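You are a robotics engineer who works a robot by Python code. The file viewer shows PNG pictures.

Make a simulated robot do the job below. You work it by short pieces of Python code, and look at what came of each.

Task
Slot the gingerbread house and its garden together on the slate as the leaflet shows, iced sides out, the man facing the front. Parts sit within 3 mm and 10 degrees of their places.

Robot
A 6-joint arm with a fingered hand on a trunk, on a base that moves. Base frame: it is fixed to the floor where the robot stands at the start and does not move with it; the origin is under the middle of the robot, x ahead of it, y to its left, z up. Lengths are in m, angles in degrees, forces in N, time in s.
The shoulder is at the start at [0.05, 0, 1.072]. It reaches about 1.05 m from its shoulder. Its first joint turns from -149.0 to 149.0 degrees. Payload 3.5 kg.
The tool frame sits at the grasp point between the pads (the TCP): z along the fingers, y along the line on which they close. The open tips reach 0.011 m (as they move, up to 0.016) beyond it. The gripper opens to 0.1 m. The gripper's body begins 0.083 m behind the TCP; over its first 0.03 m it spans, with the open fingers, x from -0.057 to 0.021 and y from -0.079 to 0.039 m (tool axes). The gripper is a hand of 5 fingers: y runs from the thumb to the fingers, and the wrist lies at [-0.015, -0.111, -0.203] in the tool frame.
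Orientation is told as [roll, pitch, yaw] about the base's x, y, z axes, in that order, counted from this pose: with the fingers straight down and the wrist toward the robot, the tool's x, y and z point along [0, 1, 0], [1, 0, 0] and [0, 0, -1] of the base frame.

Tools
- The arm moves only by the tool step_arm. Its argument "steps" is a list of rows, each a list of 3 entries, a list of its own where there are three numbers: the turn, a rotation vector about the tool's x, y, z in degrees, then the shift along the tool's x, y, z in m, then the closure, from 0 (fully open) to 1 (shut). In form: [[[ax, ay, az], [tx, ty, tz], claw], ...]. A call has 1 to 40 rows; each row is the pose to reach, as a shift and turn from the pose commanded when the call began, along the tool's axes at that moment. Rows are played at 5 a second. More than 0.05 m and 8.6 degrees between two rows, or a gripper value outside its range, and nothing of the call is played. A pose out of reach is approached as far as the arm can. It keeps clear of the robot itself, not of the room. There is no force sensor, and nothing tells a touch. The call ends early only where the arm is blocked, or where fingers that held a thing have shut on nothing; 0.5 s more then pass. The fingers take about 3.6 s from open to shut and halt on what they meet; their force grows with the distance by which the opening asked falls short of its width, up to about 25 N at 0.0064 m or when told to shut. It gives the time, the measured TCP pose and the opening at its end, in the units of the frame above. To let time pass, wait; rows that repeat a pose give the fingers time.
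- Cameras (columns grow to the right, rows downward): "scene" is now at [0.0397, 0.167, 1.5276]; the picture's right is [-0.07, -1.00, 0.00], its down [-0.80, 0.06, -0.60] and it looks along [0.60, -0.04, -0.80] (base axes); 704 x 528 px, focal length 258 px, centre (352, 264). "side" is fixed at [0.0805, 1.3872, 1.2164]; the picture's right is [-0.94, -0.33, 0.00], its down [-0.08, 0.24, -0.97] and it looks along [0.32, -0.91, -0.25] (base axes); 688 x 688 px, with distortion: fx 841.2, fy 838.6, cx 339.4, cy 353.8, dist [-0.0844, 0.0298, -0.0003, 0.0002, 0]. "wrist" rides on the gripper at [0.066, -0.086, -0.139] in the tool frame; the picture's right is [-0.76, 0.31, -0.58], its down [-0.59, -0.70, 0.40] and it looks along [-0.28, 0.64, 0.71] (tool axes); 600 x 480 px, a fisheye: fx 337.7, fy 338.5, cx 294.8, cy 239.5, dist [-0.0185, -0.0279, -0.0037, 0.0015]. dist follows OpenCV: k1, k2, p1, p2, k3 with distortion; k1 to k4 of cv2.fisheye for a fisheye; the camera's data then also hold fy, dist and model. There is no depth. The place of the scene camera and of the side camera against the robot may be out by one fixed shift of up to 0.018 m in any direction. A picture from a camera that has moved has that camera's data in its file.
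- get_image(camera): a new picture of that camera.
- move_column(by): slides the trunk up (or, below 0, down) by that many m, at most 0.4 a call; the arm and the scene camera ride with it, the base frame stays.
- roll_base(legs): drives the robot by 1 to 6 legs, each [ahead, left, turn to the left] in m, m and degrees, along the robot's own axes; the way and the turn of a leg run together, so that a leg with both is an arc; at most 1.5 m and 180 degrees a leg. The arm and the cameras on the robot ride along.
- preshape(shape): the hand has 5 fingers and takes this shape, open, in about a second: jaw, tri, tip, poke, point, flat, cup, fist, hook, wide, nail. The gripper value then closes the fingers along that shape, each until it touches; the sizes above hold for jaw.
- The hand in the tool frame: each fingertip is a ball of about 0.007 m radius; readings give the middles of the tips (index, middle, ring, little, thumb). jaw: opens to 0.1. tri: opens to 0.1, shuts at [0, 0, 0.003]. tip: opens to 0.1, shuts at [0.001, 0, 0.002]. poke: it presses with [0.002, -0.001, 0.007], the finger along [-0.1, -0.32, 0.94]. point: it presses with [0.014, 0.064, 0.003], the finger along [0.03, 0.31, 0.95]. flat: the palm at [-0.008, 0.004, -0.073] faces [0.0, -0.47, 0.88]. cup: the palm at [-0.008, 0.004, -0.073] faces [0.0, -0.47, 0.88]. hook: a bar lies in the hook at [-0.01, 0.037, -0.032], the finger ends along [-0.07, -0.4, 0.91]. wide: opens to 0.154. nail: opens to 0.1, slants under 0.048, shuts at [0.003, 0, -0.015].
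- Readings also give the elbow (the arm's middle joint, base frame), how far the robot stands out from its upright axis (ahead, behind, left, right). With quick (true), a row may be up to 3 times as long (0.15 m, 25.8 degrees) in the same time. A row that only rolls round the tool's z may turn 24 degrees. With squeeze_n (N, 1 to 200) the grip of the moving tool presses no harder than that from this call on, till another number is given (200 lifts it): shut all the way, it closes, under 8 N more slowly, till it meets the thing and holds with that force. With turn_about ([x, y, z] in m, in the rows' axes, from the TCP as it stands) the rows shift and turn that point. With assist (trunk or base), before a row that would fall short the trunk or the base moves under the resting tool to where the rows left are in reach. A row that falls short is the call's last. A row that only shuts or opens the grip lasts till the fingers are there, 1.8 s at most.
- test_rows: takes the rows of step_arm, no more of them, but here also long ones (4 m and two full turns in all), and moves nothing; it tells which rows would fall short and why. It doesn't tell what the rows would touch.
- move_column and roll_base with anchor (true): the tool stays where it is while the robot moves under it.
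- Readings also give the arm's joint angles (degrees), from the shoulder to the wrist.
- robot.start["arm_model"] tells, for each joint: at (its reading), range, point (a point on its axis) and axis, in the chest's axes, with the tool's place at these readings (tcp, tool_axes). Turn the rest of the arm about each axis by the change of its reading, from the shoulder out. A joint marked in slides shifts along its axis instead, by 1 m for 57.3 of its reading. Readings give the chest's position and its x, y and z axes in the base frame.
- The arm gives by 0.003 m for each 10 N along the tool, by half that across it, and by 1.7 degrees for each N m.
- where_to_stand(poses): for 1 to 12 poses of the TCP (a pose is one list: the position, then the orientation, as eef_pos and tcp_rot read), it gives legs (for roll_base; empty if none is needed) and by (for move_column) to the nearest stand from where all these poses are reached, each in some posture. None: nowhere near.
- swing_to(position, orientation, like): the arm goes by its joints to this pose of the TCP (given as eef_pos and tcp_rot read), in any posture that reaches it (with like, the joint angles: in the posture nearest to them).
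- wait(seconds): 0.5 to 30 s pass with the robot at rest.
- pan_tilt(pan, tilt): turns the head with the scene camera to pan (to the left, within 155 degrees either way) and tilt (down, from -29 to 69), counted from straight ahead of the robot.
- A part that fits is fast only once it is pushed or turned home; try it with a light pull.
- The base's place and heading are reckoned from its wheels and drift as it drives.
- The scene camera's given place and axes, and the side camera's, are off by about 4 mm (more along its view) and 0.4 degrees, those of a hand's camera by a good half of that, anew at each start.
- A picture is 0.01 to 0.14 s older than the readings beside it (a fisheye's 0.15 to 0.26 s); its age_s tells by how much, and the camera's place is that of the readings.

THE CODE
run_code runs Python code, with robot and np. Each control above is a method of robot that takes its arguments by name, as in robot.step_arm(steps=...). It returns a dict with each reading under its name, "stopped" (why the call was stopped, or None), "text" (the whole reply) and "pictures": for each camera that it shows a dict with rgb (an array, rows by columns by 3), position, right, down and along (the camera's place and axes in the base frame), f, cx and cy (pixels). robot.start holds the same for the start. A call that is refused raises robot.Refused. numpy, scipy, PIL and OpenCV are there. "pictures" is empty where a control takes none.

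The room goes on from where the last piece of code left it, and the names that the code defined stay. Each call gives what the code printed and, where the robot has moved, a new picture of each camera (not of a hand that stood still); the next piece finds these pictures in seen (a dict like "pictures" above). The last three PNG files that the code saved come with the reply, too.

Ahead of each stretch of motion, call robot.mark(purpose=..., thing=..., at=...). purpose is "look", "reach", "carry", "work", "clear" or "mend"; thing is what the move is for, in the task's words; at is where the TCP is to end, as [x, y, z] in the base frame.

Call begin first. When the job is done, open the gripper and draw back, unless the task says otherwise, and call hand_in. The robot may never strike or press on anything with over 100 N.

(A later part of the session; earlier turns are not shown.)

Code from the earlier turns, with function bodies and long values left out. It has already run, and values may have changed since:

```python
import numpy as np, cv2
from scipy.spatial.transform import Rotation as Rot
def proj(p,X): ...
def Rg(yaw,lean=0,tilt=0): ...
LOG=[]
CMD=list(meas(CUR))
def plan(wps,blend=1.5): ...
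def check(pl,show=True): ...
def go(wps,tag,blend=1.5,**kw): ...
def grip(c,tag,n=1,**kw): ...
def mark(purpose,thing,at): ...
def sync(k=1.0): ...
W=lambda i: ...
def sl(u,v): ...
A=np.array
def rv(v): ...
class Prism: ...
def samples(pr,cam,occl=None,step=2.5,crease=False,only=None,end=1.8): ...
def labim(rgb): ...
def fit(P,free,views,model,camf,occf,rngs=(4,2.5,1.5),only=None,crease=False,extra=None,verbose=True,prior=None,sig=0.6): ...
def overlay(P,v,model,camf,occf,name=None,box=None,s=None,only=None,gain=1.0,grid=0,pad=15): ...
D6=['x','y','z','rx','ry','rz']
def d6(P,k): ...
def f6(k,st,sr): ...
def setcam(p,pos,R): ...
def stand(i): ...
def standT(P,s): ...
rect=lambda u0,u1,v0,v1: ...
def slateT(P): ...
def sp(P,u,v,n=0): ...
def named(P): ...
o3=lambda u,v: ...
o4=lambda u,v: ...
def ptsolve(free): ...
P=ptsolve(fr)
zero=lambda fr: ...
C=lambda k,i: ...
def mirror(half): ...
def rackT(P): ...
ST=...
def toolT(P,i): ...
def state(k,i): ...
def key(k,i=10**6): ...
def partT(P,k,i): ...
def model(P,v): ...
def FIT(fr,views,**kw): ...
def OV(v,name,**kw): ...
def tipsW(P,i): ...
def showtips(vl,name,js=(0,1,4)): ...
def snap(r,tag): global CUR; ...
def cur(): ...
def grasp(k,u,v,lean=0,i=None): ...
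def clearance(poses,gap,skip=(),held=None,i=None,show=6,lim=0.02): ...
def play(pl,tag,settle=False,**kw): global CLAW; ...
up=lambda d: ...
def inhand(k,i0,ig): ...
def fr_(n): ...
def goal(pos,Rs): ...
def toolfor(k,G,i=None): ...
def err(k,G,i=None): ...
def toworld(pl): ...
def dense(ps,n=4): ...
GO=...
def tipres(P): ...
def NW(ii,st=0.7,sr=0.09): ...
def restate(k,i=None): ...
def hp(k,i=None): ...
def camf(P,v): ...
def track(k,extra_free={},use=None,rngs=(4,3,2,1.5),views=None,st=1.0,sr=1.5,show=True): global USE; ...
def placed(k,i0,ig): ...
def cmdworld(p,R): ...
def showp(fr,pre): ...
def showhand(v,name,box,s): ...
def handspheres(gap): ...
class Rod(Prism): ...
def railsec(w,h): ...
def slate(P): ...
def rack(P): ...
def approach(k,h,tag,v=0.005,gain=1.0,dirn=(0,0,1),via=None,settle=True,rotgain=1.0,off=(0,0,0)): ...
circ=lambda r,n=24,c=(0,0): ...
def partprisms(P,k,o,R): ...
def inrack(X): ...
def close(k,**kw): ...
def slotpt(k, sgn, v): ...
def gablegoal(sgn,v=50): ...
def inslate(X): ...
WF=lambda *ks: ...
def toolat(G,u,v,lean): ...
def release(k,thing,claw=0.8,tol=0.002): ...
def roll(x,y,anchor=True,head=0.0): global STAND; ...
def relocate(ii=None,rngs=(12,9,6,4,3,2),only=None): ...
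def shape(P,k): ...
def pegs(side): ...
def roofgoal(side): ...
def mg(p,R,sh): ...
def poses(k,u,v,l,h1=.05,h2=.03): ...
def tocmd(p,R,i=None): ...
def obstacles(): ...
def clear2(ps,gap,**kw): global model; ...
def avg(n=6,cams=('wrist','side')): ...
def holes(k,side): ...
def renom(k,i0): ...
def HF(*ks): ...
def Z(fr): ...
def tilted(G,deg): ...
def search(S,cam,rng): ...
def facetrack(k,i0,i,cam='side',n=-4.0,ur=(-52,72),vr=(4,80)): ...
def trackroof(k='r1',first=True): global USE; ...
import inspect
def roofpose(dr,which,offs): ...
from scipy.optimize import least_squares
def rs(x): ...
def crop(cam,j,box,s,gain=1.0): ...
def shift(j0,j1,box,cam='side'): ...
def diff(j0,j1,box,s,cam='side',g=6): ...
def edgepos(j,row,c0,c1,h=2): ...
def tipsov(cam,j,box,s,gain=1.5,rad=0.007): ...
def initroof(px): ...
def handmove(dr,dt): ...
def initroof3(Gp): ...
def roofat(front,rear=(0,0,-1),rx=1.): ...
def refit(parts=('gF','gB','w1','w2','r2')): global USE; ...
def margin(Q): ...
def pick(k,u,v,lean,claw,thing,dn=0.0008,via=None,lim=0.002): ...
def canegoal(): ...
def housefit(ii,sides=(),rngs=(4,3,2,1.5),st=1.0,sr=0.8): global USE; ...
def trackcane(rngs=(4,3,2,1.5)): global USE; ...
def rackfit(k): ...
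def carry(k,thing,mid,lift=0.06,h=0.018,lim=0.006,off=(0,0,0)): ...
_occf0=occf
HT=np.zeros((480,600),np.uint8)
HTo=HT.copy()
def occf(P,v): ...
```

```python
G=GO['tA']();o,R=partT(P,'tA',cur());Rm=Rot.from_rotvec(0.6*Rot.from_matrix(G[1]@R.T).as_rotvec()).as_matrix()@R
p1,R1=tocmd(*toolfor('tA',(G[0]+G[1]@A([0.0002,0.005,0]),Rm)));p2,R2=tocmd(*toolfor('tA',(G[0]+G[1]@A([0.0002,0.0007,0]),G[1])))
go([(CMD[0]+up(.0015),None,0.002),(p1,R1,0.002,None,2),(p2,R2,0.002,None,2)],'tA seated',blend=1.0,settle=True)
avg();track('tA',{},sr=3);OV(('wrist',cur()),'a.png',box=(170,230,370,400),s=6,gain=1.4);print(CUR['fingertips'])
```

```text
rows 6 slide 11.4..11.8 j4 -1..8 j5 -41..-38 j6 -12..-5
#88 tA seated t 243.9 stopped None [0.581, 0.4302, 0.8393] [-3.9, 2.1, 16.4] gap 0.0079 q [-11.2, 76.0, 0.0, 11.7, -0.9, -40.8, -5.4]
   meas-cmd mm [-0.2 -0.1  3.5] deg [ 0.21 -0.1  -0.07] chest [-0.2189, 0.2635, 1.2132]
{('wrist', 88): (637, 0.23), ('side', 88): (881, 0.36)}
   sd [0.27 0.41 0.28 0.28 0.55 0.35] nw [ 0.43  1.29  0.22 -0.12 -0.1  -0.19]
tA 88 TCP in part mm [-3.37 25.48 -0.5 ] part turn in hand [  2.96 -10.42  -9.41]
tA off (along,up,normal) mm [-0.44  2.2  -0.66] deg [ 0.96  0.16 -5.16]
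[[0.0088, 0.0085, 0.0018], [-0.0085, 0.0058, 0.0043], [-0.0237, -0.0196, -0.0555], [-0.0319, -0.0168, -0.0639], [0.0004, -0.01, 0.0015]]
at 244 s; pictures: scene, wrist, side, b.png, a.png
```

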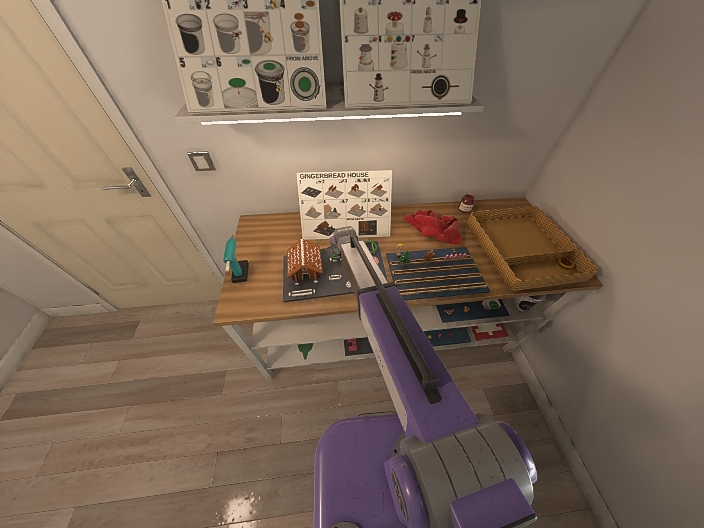

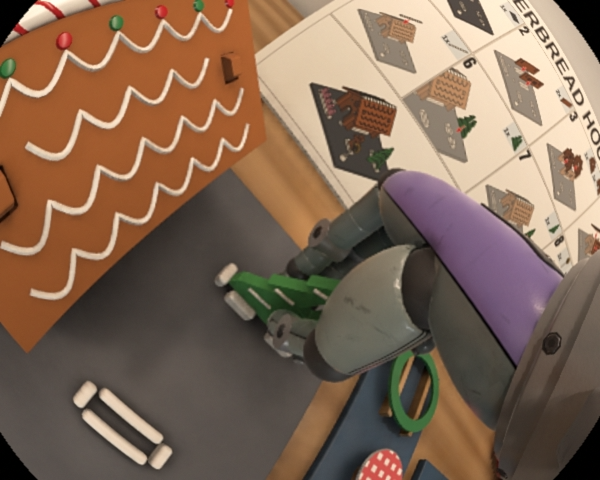

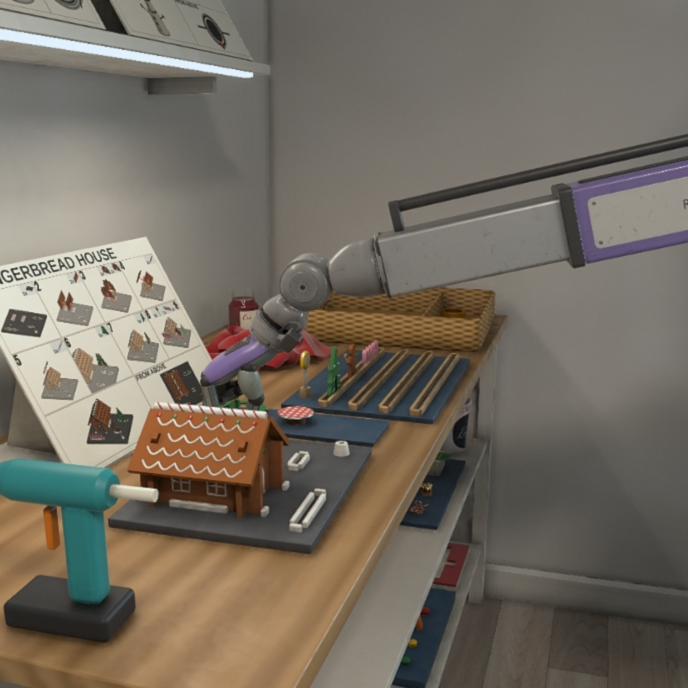

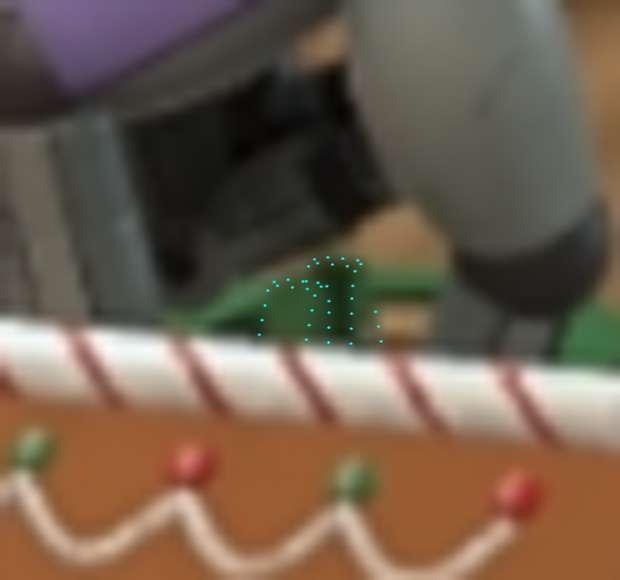

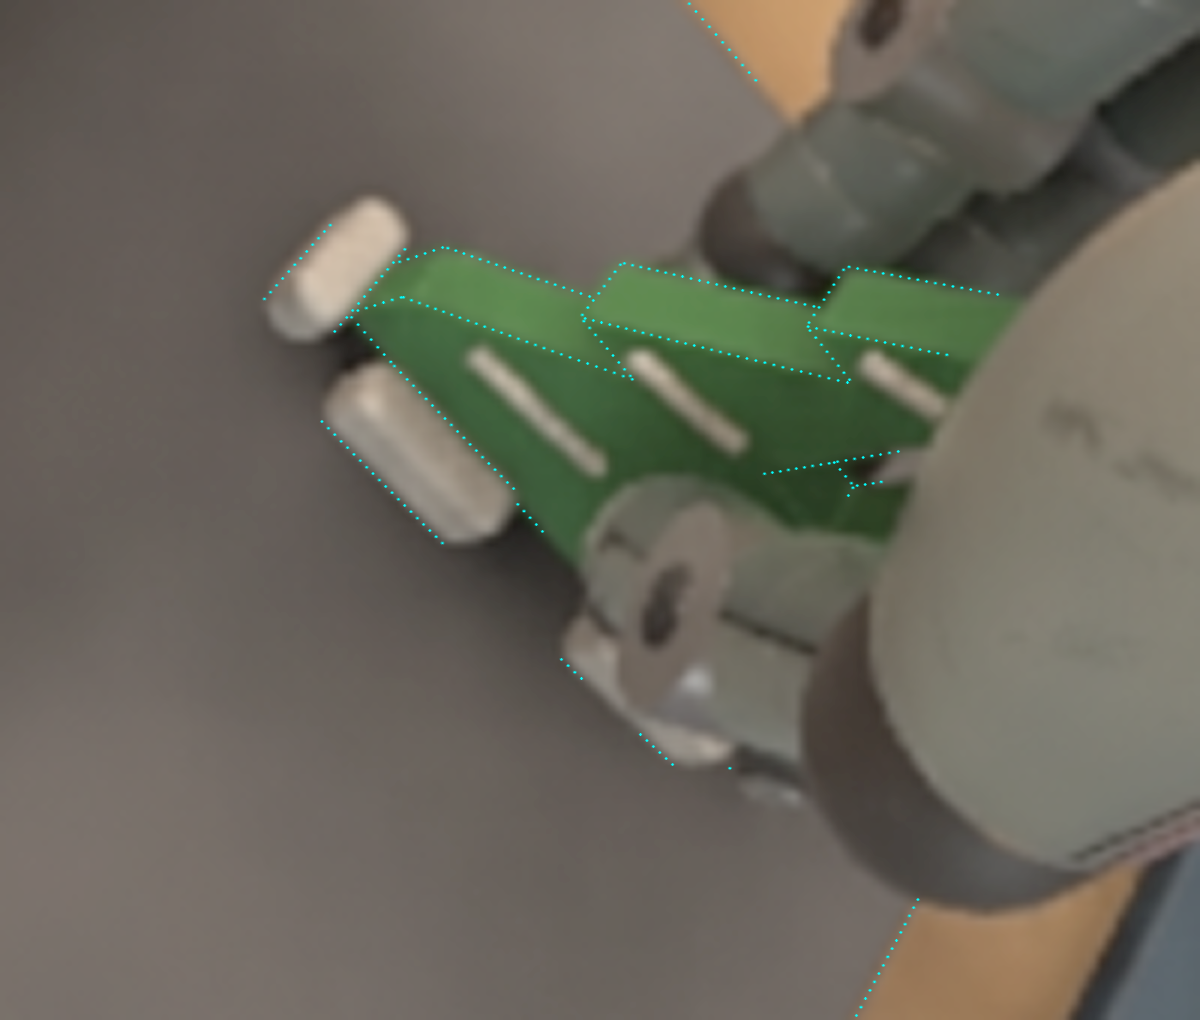

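```python
mark('mend','tree half with the top slot',toolT(P,cur())[0]+up(.006))
go([(CMD[0]+up(.0095)+G[1][:,0]*0.0008+G[1][:,2]*0.0004,None,0.003)],'tA lifted',blend=1.0,settle=True)
avg();track('tA',{},sr=4);OV(('wrist',cur()),'a.png',box=(170,230,370,400),s=6,gain=1.4);print(CUR['fingertips'])
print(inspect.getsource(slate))
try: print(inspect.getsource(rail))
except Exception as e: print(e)
```

```text
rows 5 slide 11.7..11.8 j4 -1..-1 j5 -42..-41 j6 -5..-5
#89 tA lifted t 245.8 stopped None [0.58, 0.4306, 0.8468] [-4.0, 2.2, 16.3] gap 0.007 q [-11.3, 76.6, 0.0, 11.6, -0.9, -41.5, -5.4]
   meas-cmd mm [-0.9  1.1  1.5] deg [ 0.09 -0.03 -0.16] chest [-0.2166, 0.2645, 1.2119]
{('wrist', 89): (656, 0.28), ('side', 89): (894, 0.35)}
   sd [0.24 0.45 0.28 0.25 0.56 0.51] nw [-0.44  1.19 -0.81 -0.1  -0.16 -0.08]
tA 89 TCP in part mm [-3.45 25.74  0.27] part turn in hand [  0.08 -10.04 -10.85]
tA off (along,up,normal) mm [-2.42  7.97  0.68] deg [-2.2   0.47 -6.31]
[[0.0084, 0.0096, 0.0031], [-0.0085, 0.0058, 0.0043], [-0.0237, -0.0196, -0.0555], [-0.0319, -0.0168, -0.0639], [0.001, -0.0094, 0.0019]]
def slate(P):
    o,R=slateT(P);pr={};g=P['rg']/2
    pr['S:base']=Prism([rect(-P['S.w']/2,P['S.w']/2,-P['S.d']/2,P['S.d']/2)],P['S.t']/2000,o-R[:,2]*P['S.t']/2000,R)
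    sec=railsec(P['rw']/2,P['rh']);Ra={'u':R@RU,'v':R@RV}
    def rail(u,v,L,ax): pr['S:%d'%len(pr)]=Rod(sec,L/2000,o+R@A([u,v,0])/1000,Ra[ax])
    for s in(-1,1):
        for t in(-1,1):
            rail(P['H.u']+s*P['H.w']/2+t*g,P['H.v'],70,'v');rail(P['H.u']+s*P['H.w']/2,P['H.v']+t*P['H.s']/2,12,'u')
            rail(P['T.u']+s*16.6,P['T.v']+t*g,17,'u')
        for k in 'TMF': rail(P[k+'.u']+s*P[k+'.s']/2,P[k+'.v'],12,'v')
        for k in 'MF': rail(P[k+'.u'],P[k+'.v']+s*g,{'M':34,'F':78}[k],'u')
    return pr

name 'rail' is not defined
at 246 s; pictures: scene, wrist, side, b.png, a.png
```

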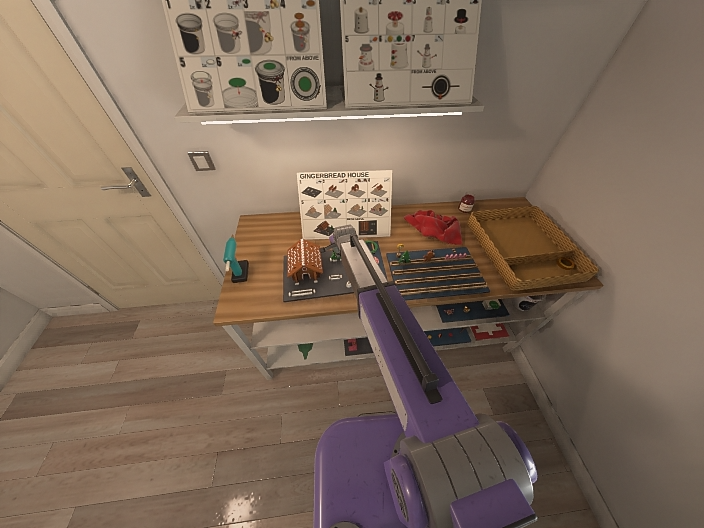

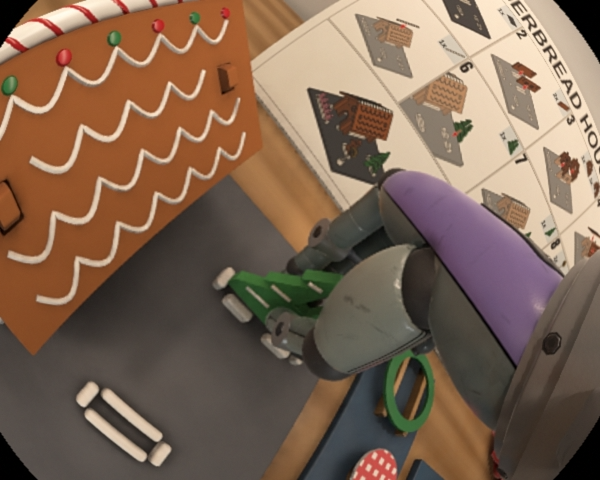

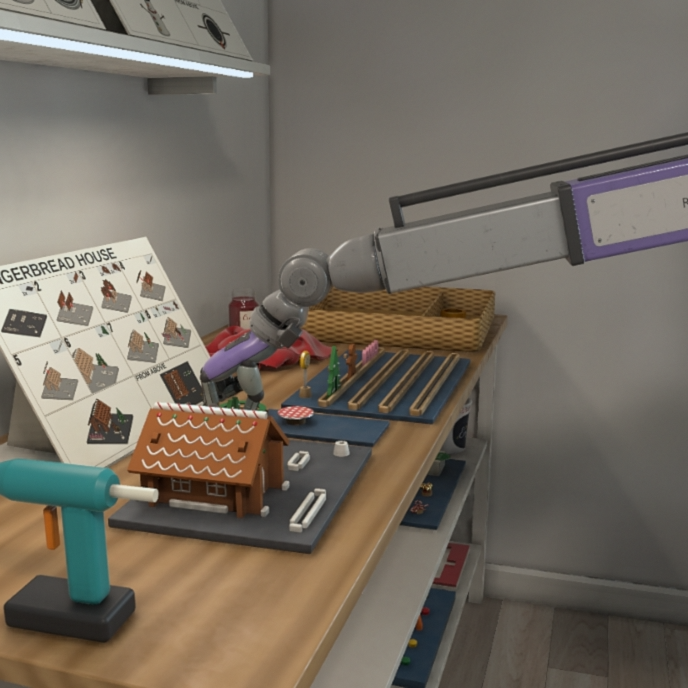

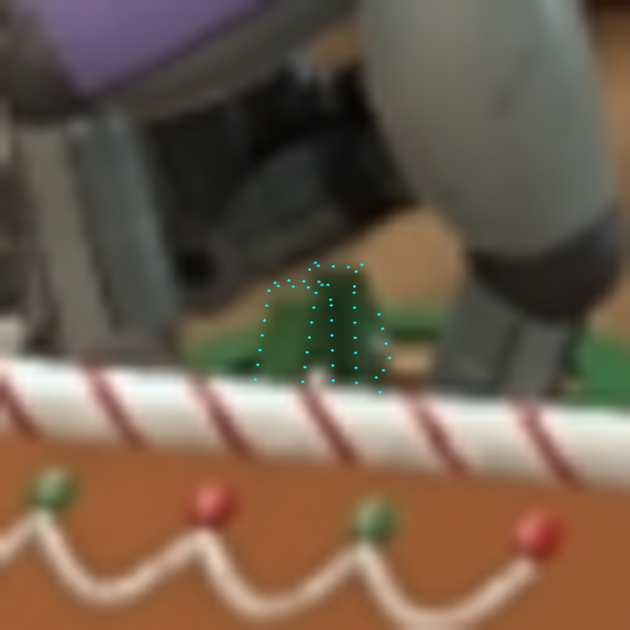

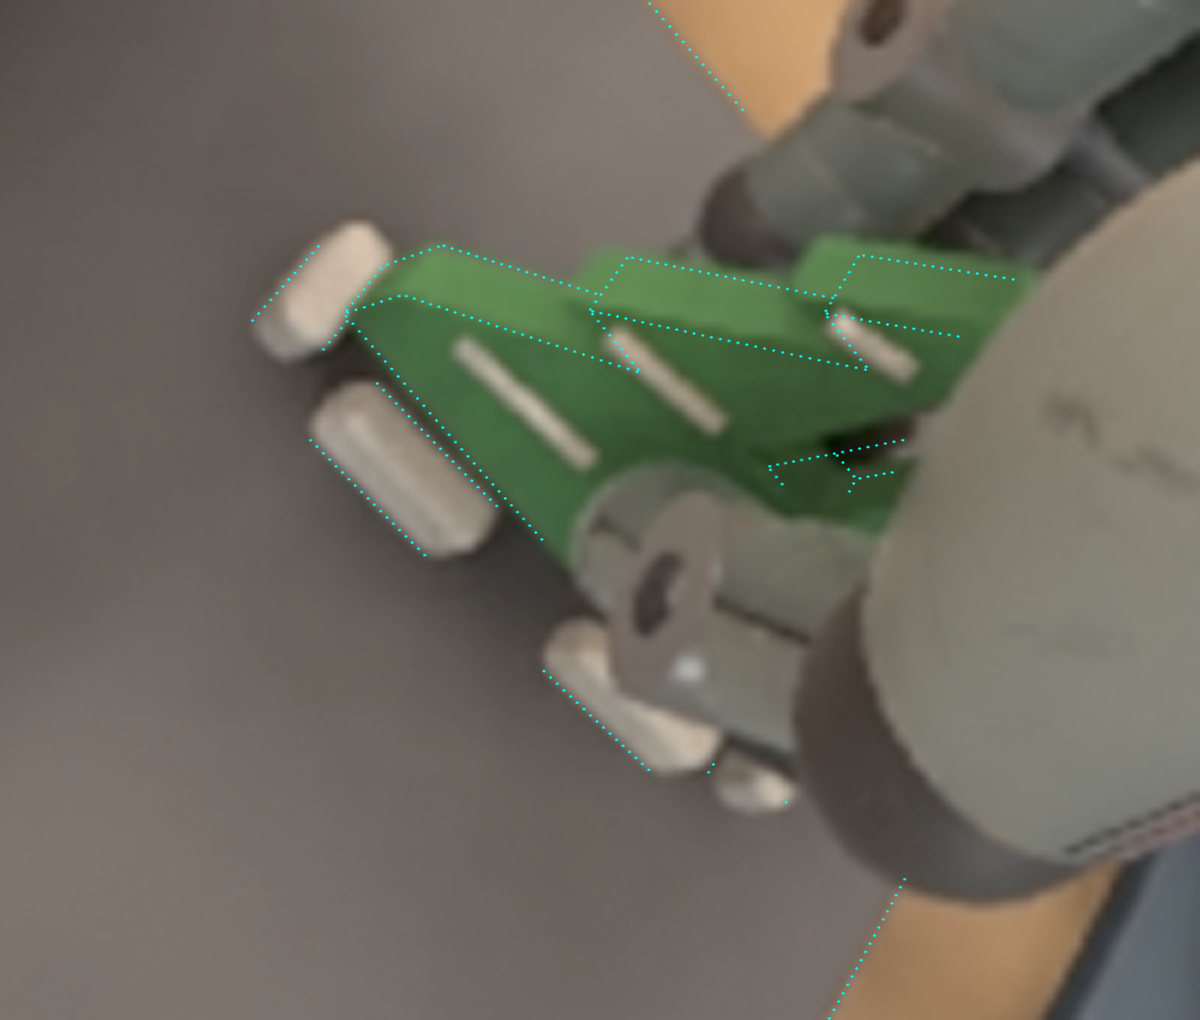

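```python
def blobs(j,box=(225,255,335,325)):
    im=LOG[j]['pictures']['wrist']['rgb'].astype(float);g=im[...,1]-im[...,0];green=(g>12).astype(np.uint8)
    n,lab,st,ce=cv2.connectedComponentsWithStats(1-green,connectivity=4);out=[]
    for a in range(1,n):
        if 15<st[a,4]<260 and box[0]<ce[a,0]<box[2] and box[1]<ce[a,1]<box[3] and im[...,0][lab==a].max()>80:
            m=cv2.dilate((lab==a).astype(np.uint8),np.ones((3,3)))>0;w=im[...,0][m];w=np.clip(w-np.percentile(w,15),0,None);yy,xx=np.nonzero(m);out.append((w@xx/w.sum(),w@yy/w.sum()))
    return A(sorted(out))
def blobpart(k,j):
    o,R=partT(P,k,j);out=[]
    for uv in blobs(j):
        s=least_squares(lambda x:proj(camf(P,('wrist',j)),(o+R@A([x[0],x[1],4.0])/1000)[None])[0]-uv,[0.,30.]);out.append(s.x)
    return A(out)
for j in(84,85,86,87): print(j,np.round(blobpart('tA',j),2).tolist())
BL=np.c_[np.mean([blobpart('tA',j) for j in(84,85,86)],0),[4.]*3]
def initblobs(k):
    i=cur()
    if state(k,i)[1]=='hand': restate(k)
    ks=[key(k)+'.'+a for a in D6];B=blobs(i);assert len(B)==3,B
    def rs(x):
        for a,v in zip(ks,x):P[a]=v
        o,R=partT(P,k,i);return np.r_[(proj(camf(P,('wrist',i)),o+BL@R.T/1000)-B).ravel()/0.2,(x[:3]+np.cross(np.radians(x[3:]),[0,24,0]))/1,x[3:]/4]
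    s=least_squares(rs,np.zeros(6));print(np.round(s.x,1),np.round(rs(s.x),1))
    o,R=partT(P,k,i);t,Rt=toolT(P,i) if state(k,i)[1]=='hand' else slateT(P);ST[k][-1]=(ST[k][-1][0],ST[k][-1][1],(Rt.T@(o-t),Rt.T@R))
    for a in ks:P[a]=0.
initblobs('tA');track('tA',{},sr=3,rngs=(3,2,1.5));OV(('wrist',cur()),'a.png',box=(170,230,370,400),s=6,gain=1.4)
```

```text
84 [[-15.87, 14.34], [-13.94, 32.84], [-11.21, 55.43]]
85 [[-15.83, 14.63], [-14.35, 32.87], [-11.47, 55.4]]
86 [[-16.21, 14.71], [-14.2, 33.16], [-11.46, 55.41]]
87 [[-16.38, 14.64], [-14.04, 32.9], [-11.37, 55.29]]
[ 0.2 -0.3  0.1 -0.7 -1.7  3.5] [-0.6 -0.5  1.3  0.9 -0.5 -0.3 -1.3 -0.3 -0.1 -0.2 -0.4  0.9]
{('wrist', 89): (713, 0.26), ('side', 89): (893, 0.35)}
   sd [0.17 0.34 0.22 0.21 0.41 0.25] nw [-0.42  1.22 -0.8  -0.1  -0.16 -0.09]
tA 89 TCP in part mm [-2.1  26.42 -0.08] part turn in hand [  1.31 -12.41  -6.39]
tA off (along,up,normal) mm [-1.83  7.47  0.34] deg [-0.48 -1.76 -1.95]
at 246 s; pictures: b.png, a.png
```

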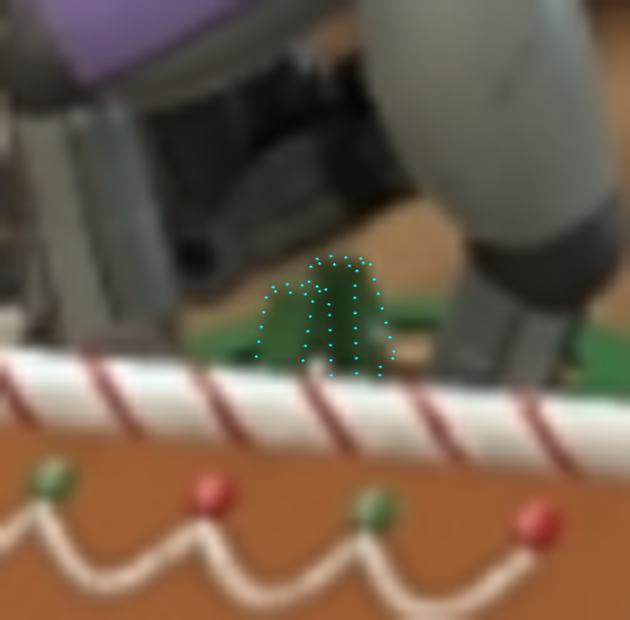

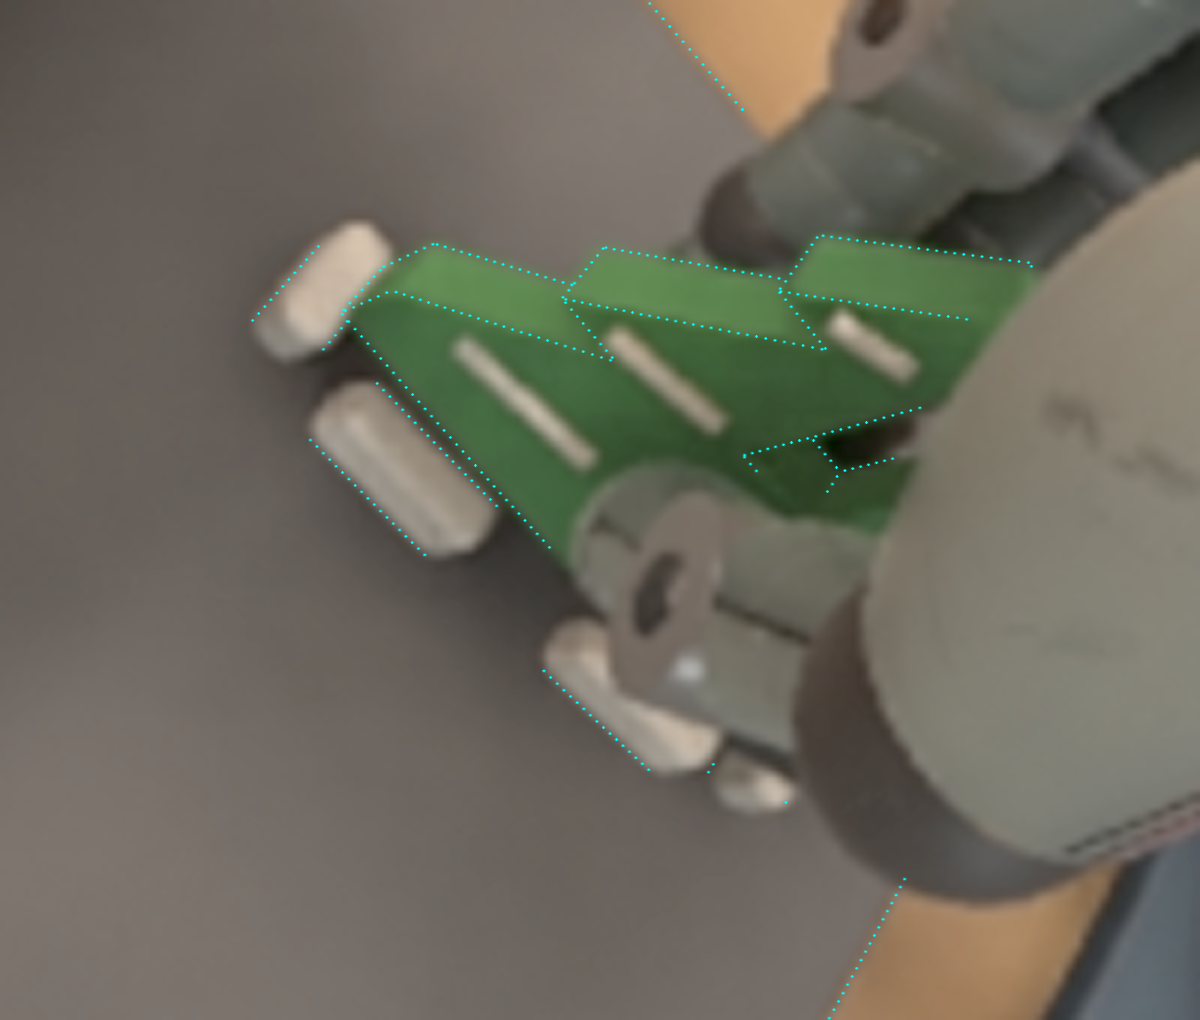

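```python
approach('tA',0.0065,'tA centred',v=0.002,gain=1.0,off=(0.4,0,0));avg();initblobs('tA');track('tA',{},sr=3,rngs=(3,2,1.5));OV(('wrist',cur()),'a.png',box=(170,230,370,400),s=6,gain=1.4)
```

```text
rows 2 slide 11.5..11.5 j4 -2..-2 j5 -41..-41 j6 -7..-6
#90 tA centred t 247.0 stopped None [0.5814, 0.4288, 0.845] [-5.9, 2.4, 18.0] gap 0.007 q [-11.5, 76.5, 0.0, 11.6, -2.0, -41.3, -7.0]
   meas-cmd mm [0.3 0.6 0.7] deg [ 0.1   0.28 -0.16] chest [-0.2166, 0.2645, 1.2119]
[-0.3 -0.1 -0.  -0.2  0.  -0.5] [ 0.6  1.2 -1.1 -1.9  0.5  0.8 -0.1 -0.1 -0.1 -0.1  0.  -0.1]
{('wrist', 90): (694, 0.26), ('side', 90): (895, 0.35)}
   sd [0.17 0.34 0.22 0.22 0.41 0.23] nw [-0.17  1.41  0.58 -0.19 -0.16 -0.04]
tA 90 TCP in part mm [-1.95 26.23 -0.27] part turn in hand [  0.75 -12.48  -6.82]
tA off (along,up,normal) mm [0.62 6.88 0.92] deg [-0.73 -0.13 -0.39]
at 247 s; pictures: scene, wrist, side, b.png, a.png
```

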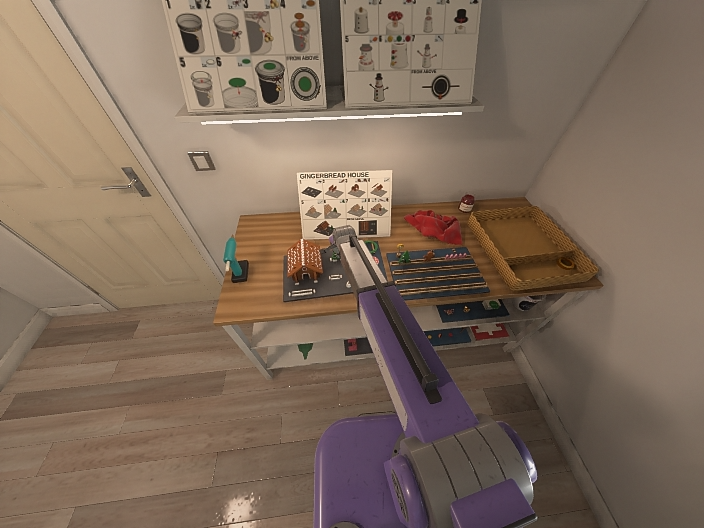

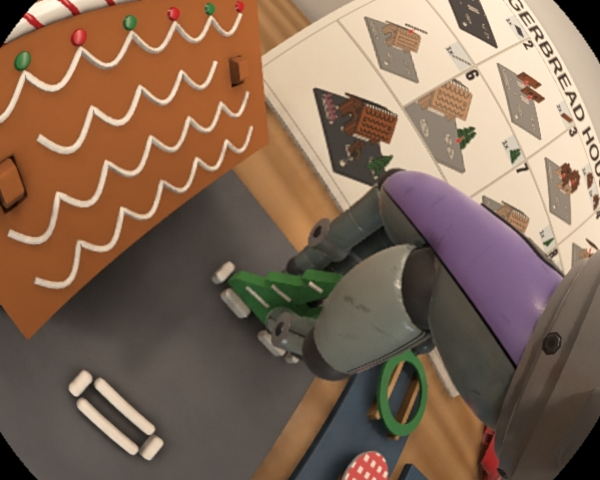

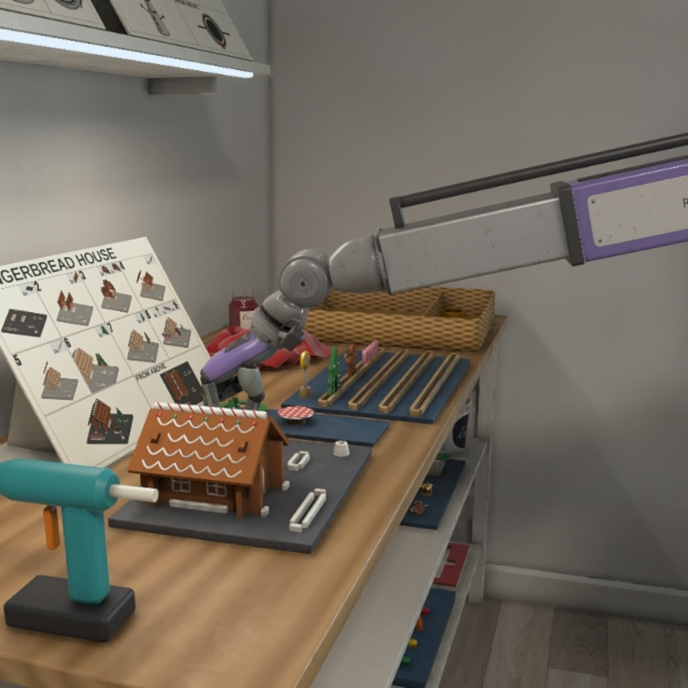

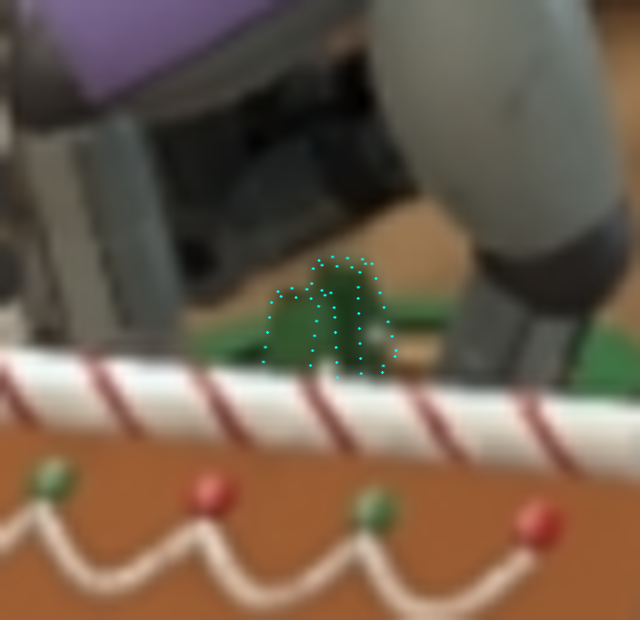

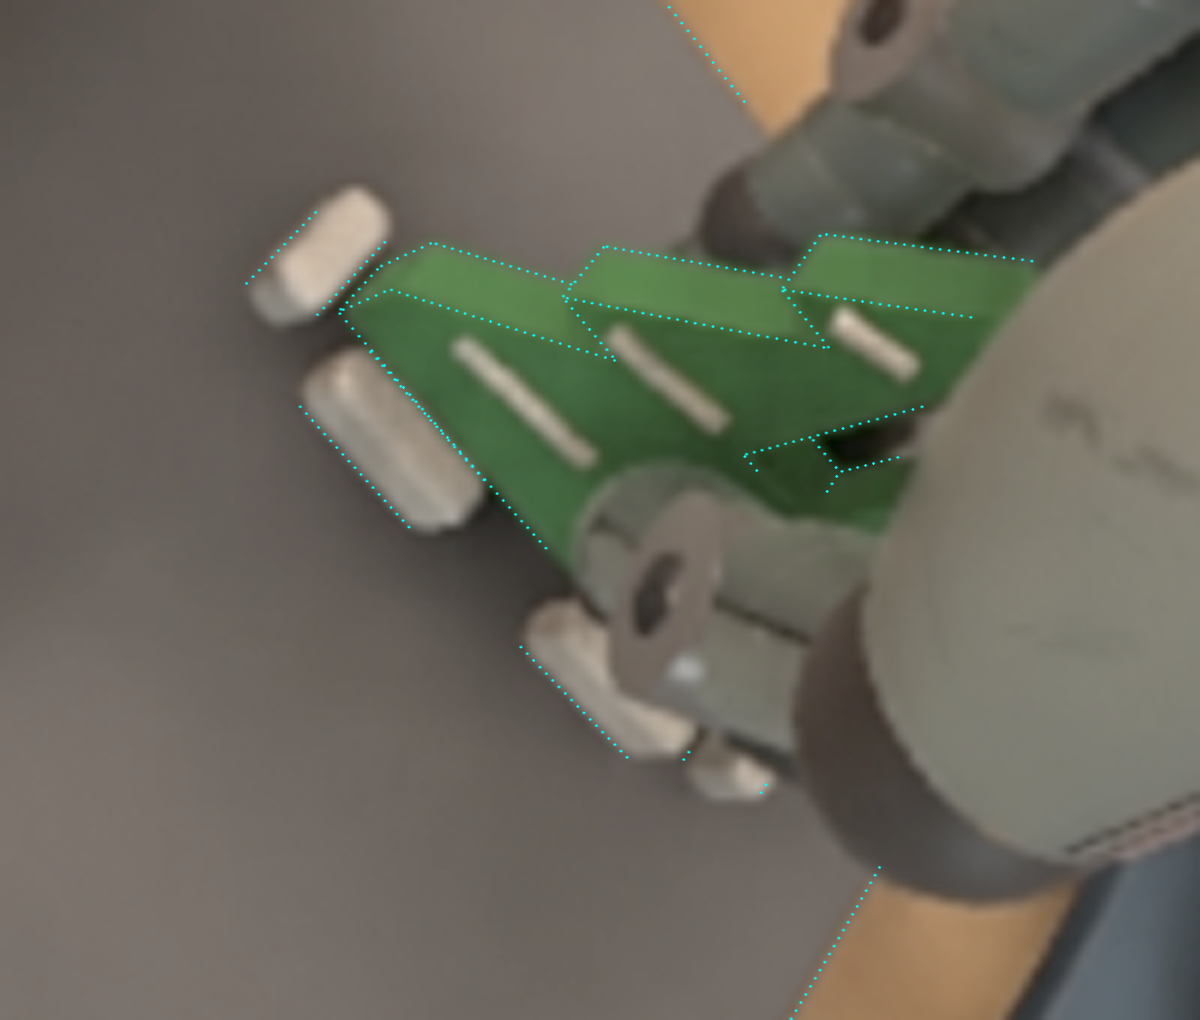

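```python
mark('carry','tree half with the top slot',toolfor('tA',GO['tA']())[0])
approach('tA',0.0005,'tA in',v=0.002,gain=0.7,off=(0.2,0,0),rotgain=0,via=0.0055);avg();initblobs('tA');track('tA',{},sr=3,rngs=(3,2,1.5));OV(('wrist',cur()),'a.png',box=(170,230,370,400),s=6,gain=1.4)
```

```text
rows 5 slide 11.5..11.6 j4 -2..-2 j5 -41..-41 j6 -7..-7
#91 tA in t 248.8 stopped None [0.5825, 0.4297, 0.8384] [-5.9, 2.4, 18.0] gap 0.0063 q [-11.6, 76.0, 0.0, 11.7, -2.0, -40.8, -7.0]
   meas-cmd mm [0.8 1.2 0.5] deg [ 0.1   0.28 -0.16] chest [-0.2167, 0.2645, 1.2119]
[-0.4 -0.5 -1.   1.9 -0.6 -0.4] [ 1.3  1.9 -2.4 -3.   1.1  1.2 -0.3 -0.5 -0.2  0.5 -0.1 -0.1]
{('wrist', 91): (657, 0.25), ('side', 91): (885, 0.37)}
   sd [0.28 0.43 0.29 0.29 0.47 0.33] nw [-1.17  1.12 -0.13 -0.19 -0.18 -0.09]
tA 91 TCP in part mm [-2.33 26.32 -0.32] part turn in hand [  2.33 -13.7   -6.15]
tA off (along,up,normal) mm [ 0.38  0.35 -0.48] deg [ 0.95 -1.26  0.1 ]
at 249 s; pictures: scene, wrist, side, b.png, a.png
```

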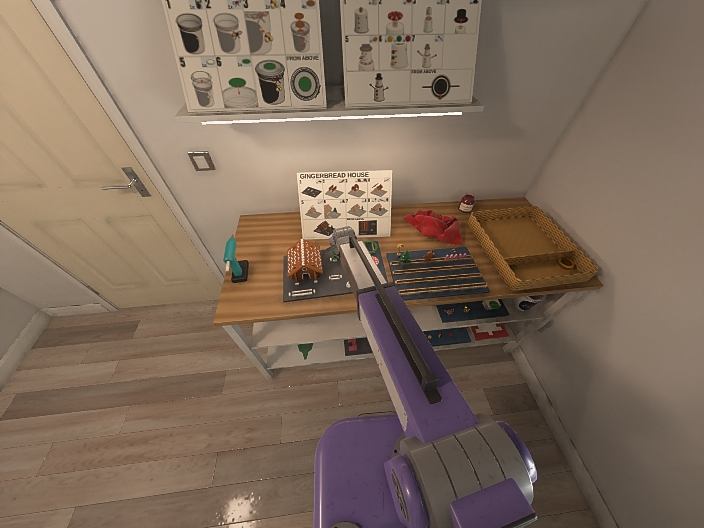

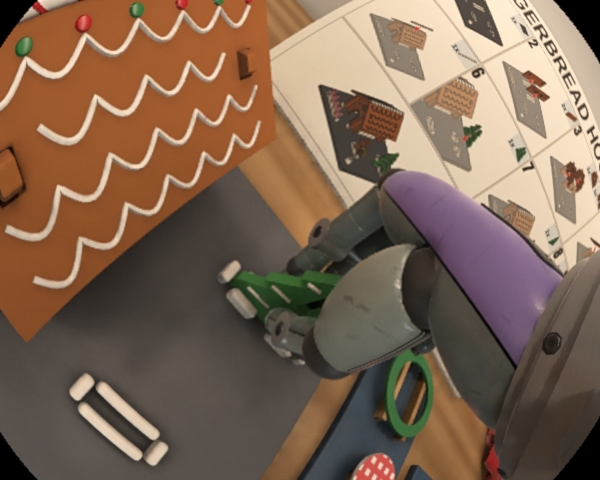

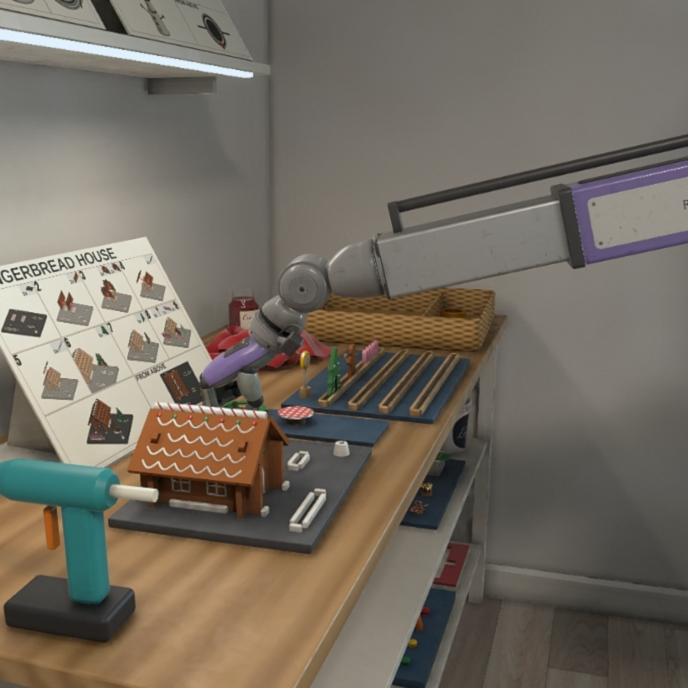

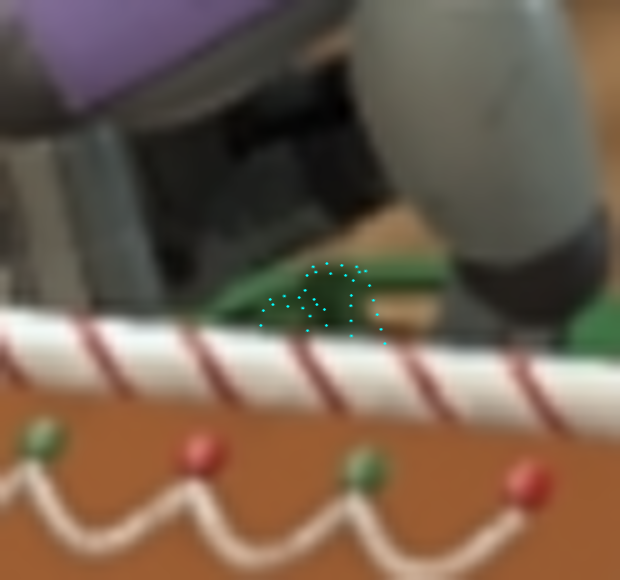

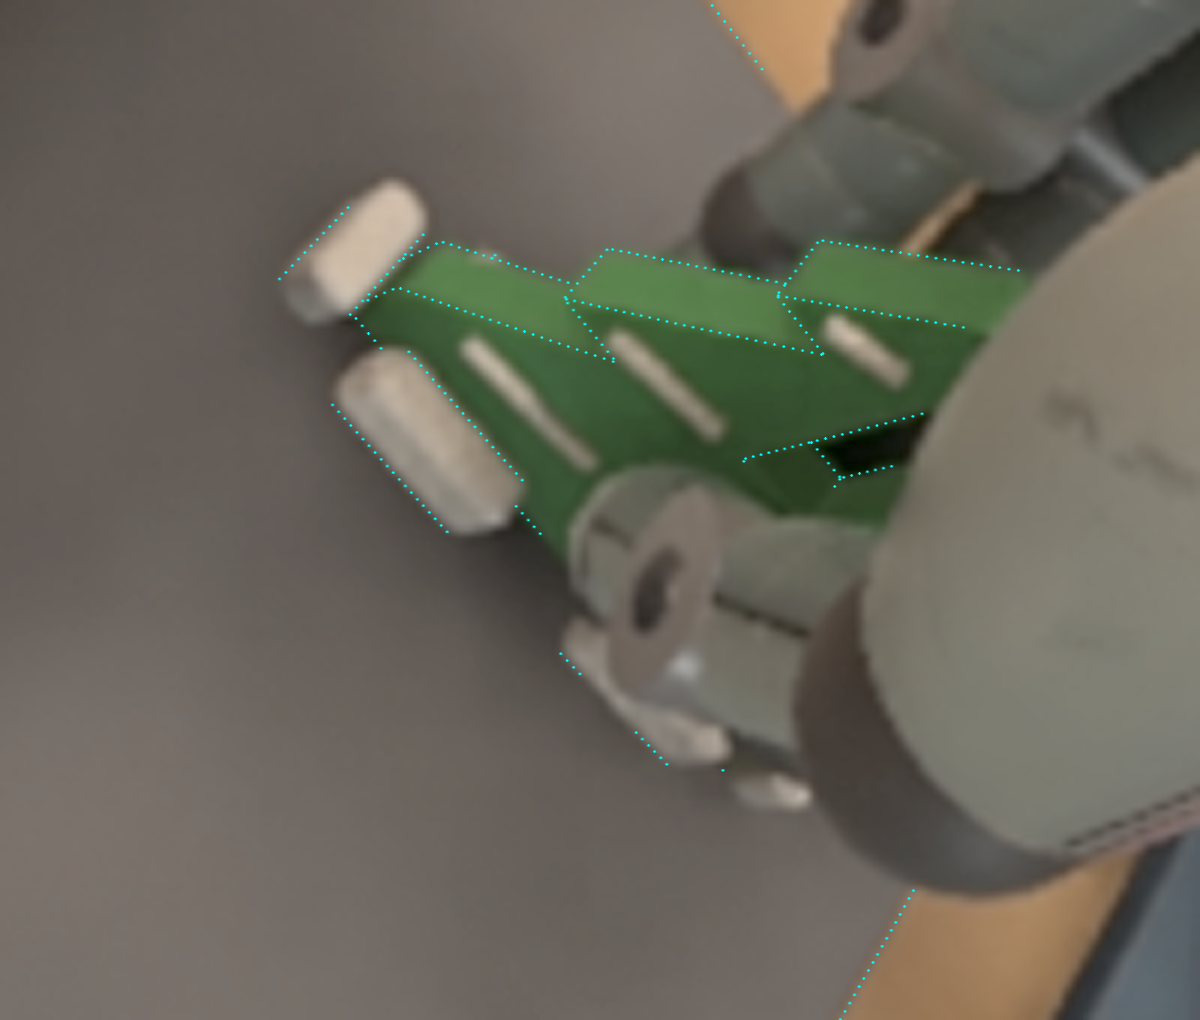

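```python
mark('clear','tree half with the top slot',toolT(P,cur())[0]+up(.075))
ig=cur();grip(0.75,'release tA',settle=True);avg();placed('tA',cur(),ig);track('tA',{},sr=3,rngs=(4,3,2,1.5),show=False);OV(('wrist',cur()),'a.png',box=(170,230,370,400),s=6,gain=1.4)
o,R=partT(P,'tA',cur());G=GO['tA']();assert np.linalg.norm(o-G[0])<0.0015 and R[:,1]@G[1][:,1]>0.998
pl=plan([(CMD[0]+up(.012),None,0.008),(CMD[0]+up(.06),None,0.02),(CMD[0]+A([-0.01,-0.04,.085]),Rg(8),0.03)]);c=clear2(dense(toworld(pl)),0.025);assert min(v[0] for v in c.values())>0.003
play(pl,'clear of tA')
mark('reach','tree half with the bottom slot',grasp('tB',0,75.5)[0])
r=robot.preshape(shape='tip');CLAW=0.;r=snap(r,'tip');print(r['fingertips']);avg();track('tA',{},sr=3,rngs=(4,3,2,1.5),show=False);OV(('wrist',cur()),'b.png',box=(60,150,330,400),s=4,gain=1.4)
```

```text
rows 1 slide 11.6..11.6 j4 -2..-2 j5 -41..-41 j6 -7..-7
#92 release tA t 251.1 stopped None [0.5828, 0.4299, 0.8388] [-5.9, 2.4, 18.0] gap 0.0255 q [-11.6, 76.0, 0.0, 11.7, -2.0, -40.8, -6.9]
   meas-cmd mm [1.1 1.4 0.9] deg [ 0.1   0.28 -0.16] chest [-0.2166, 0.2645, 1.2119]
   tips [[0.0094, 0.0181, 0.0045], [-0.0091, 0.0199, 0.0037], [-0.0239, -0.017, -0.0407], [-0.0324, -0.0169, -0.0492], [0.0002, -0.0204, 0.003]]
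{('wrist', 92): (637, 0.25), ('side', 92): (885, 0.36)}
   sd [0.27 0.41 0.28 0.28 0.49 0.32] nw [-0.46  0.99 -0.38 -0.2  -0.17 -0.07]
tA 92 TCP in part mm [-2.46 26.47 -0.84] part turn in hand [  1.95 -13.34  -6.03]
tA off (along,up,normal) mm [ 0.83 -0.1  -0.63] deg [ 0.58 -0.93  0.28]
clearance mm: ['rest-tA 3.3 @0', 'thumb-tA 7.1 @12', 'finger-tA 7.2 @0', 'finger-S 11.4 @0', 'thumb-S 12.8 @0']
rows 8 slide 9.3..11.6 j4 -2..-1 j5 -45..-41 j6 -7..1
#93 clear of tA t 253.4 stopped None [0.5701, 0.3899, 0.9225] [-0.1, 0.1, 7.9] gap 0.0252 q [-8.1, 82.4, 0.0, 9.3, -0.6, -45.4, 0.9]
   meas-cmd mm [-1.6  1.4 -0.4] deg [-0.11  0.09 -0.1 ] chest [-0.2167, 0.2644, 1.2119]
#94 tip t 254.3 stopped None [0.5702, 0.3899, 0.9224] [-0.1, 0.1, 8.0] gap 0.0995 q [-8.1, 82.4, 0.0, 9.3, -0.6, -45.4, 0.9]
[[0.0006, 0.0549, 0.0003], [-0.0084, -0.0104, -0.0281], [-0.0239, -0.017, -0.0407], [-0.0324, -0.0169, -0.0492], [0.0002, -0.0558, 0.0034]]
{('wrist', 94): (796, 0.25), ('side', 94): (887, 0.35)}
   sd [0.22 0.45 0.24 0.22 0.37 0.24] nw [-0.31  0.33 -0.19 -0.16 -0.05  0.11]
tA 94 TCP in part mm [ 36.95 111.76  14.23] part turn in hand [ 0.39 -2.86  0.12]
tA off (along,up,normal) mm [ 0.42  0.01 -0.47] deg [ 0.37 -0.47  0.33]
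at 254 s; pictures: scene, wrist, side, a.png, b.png
```

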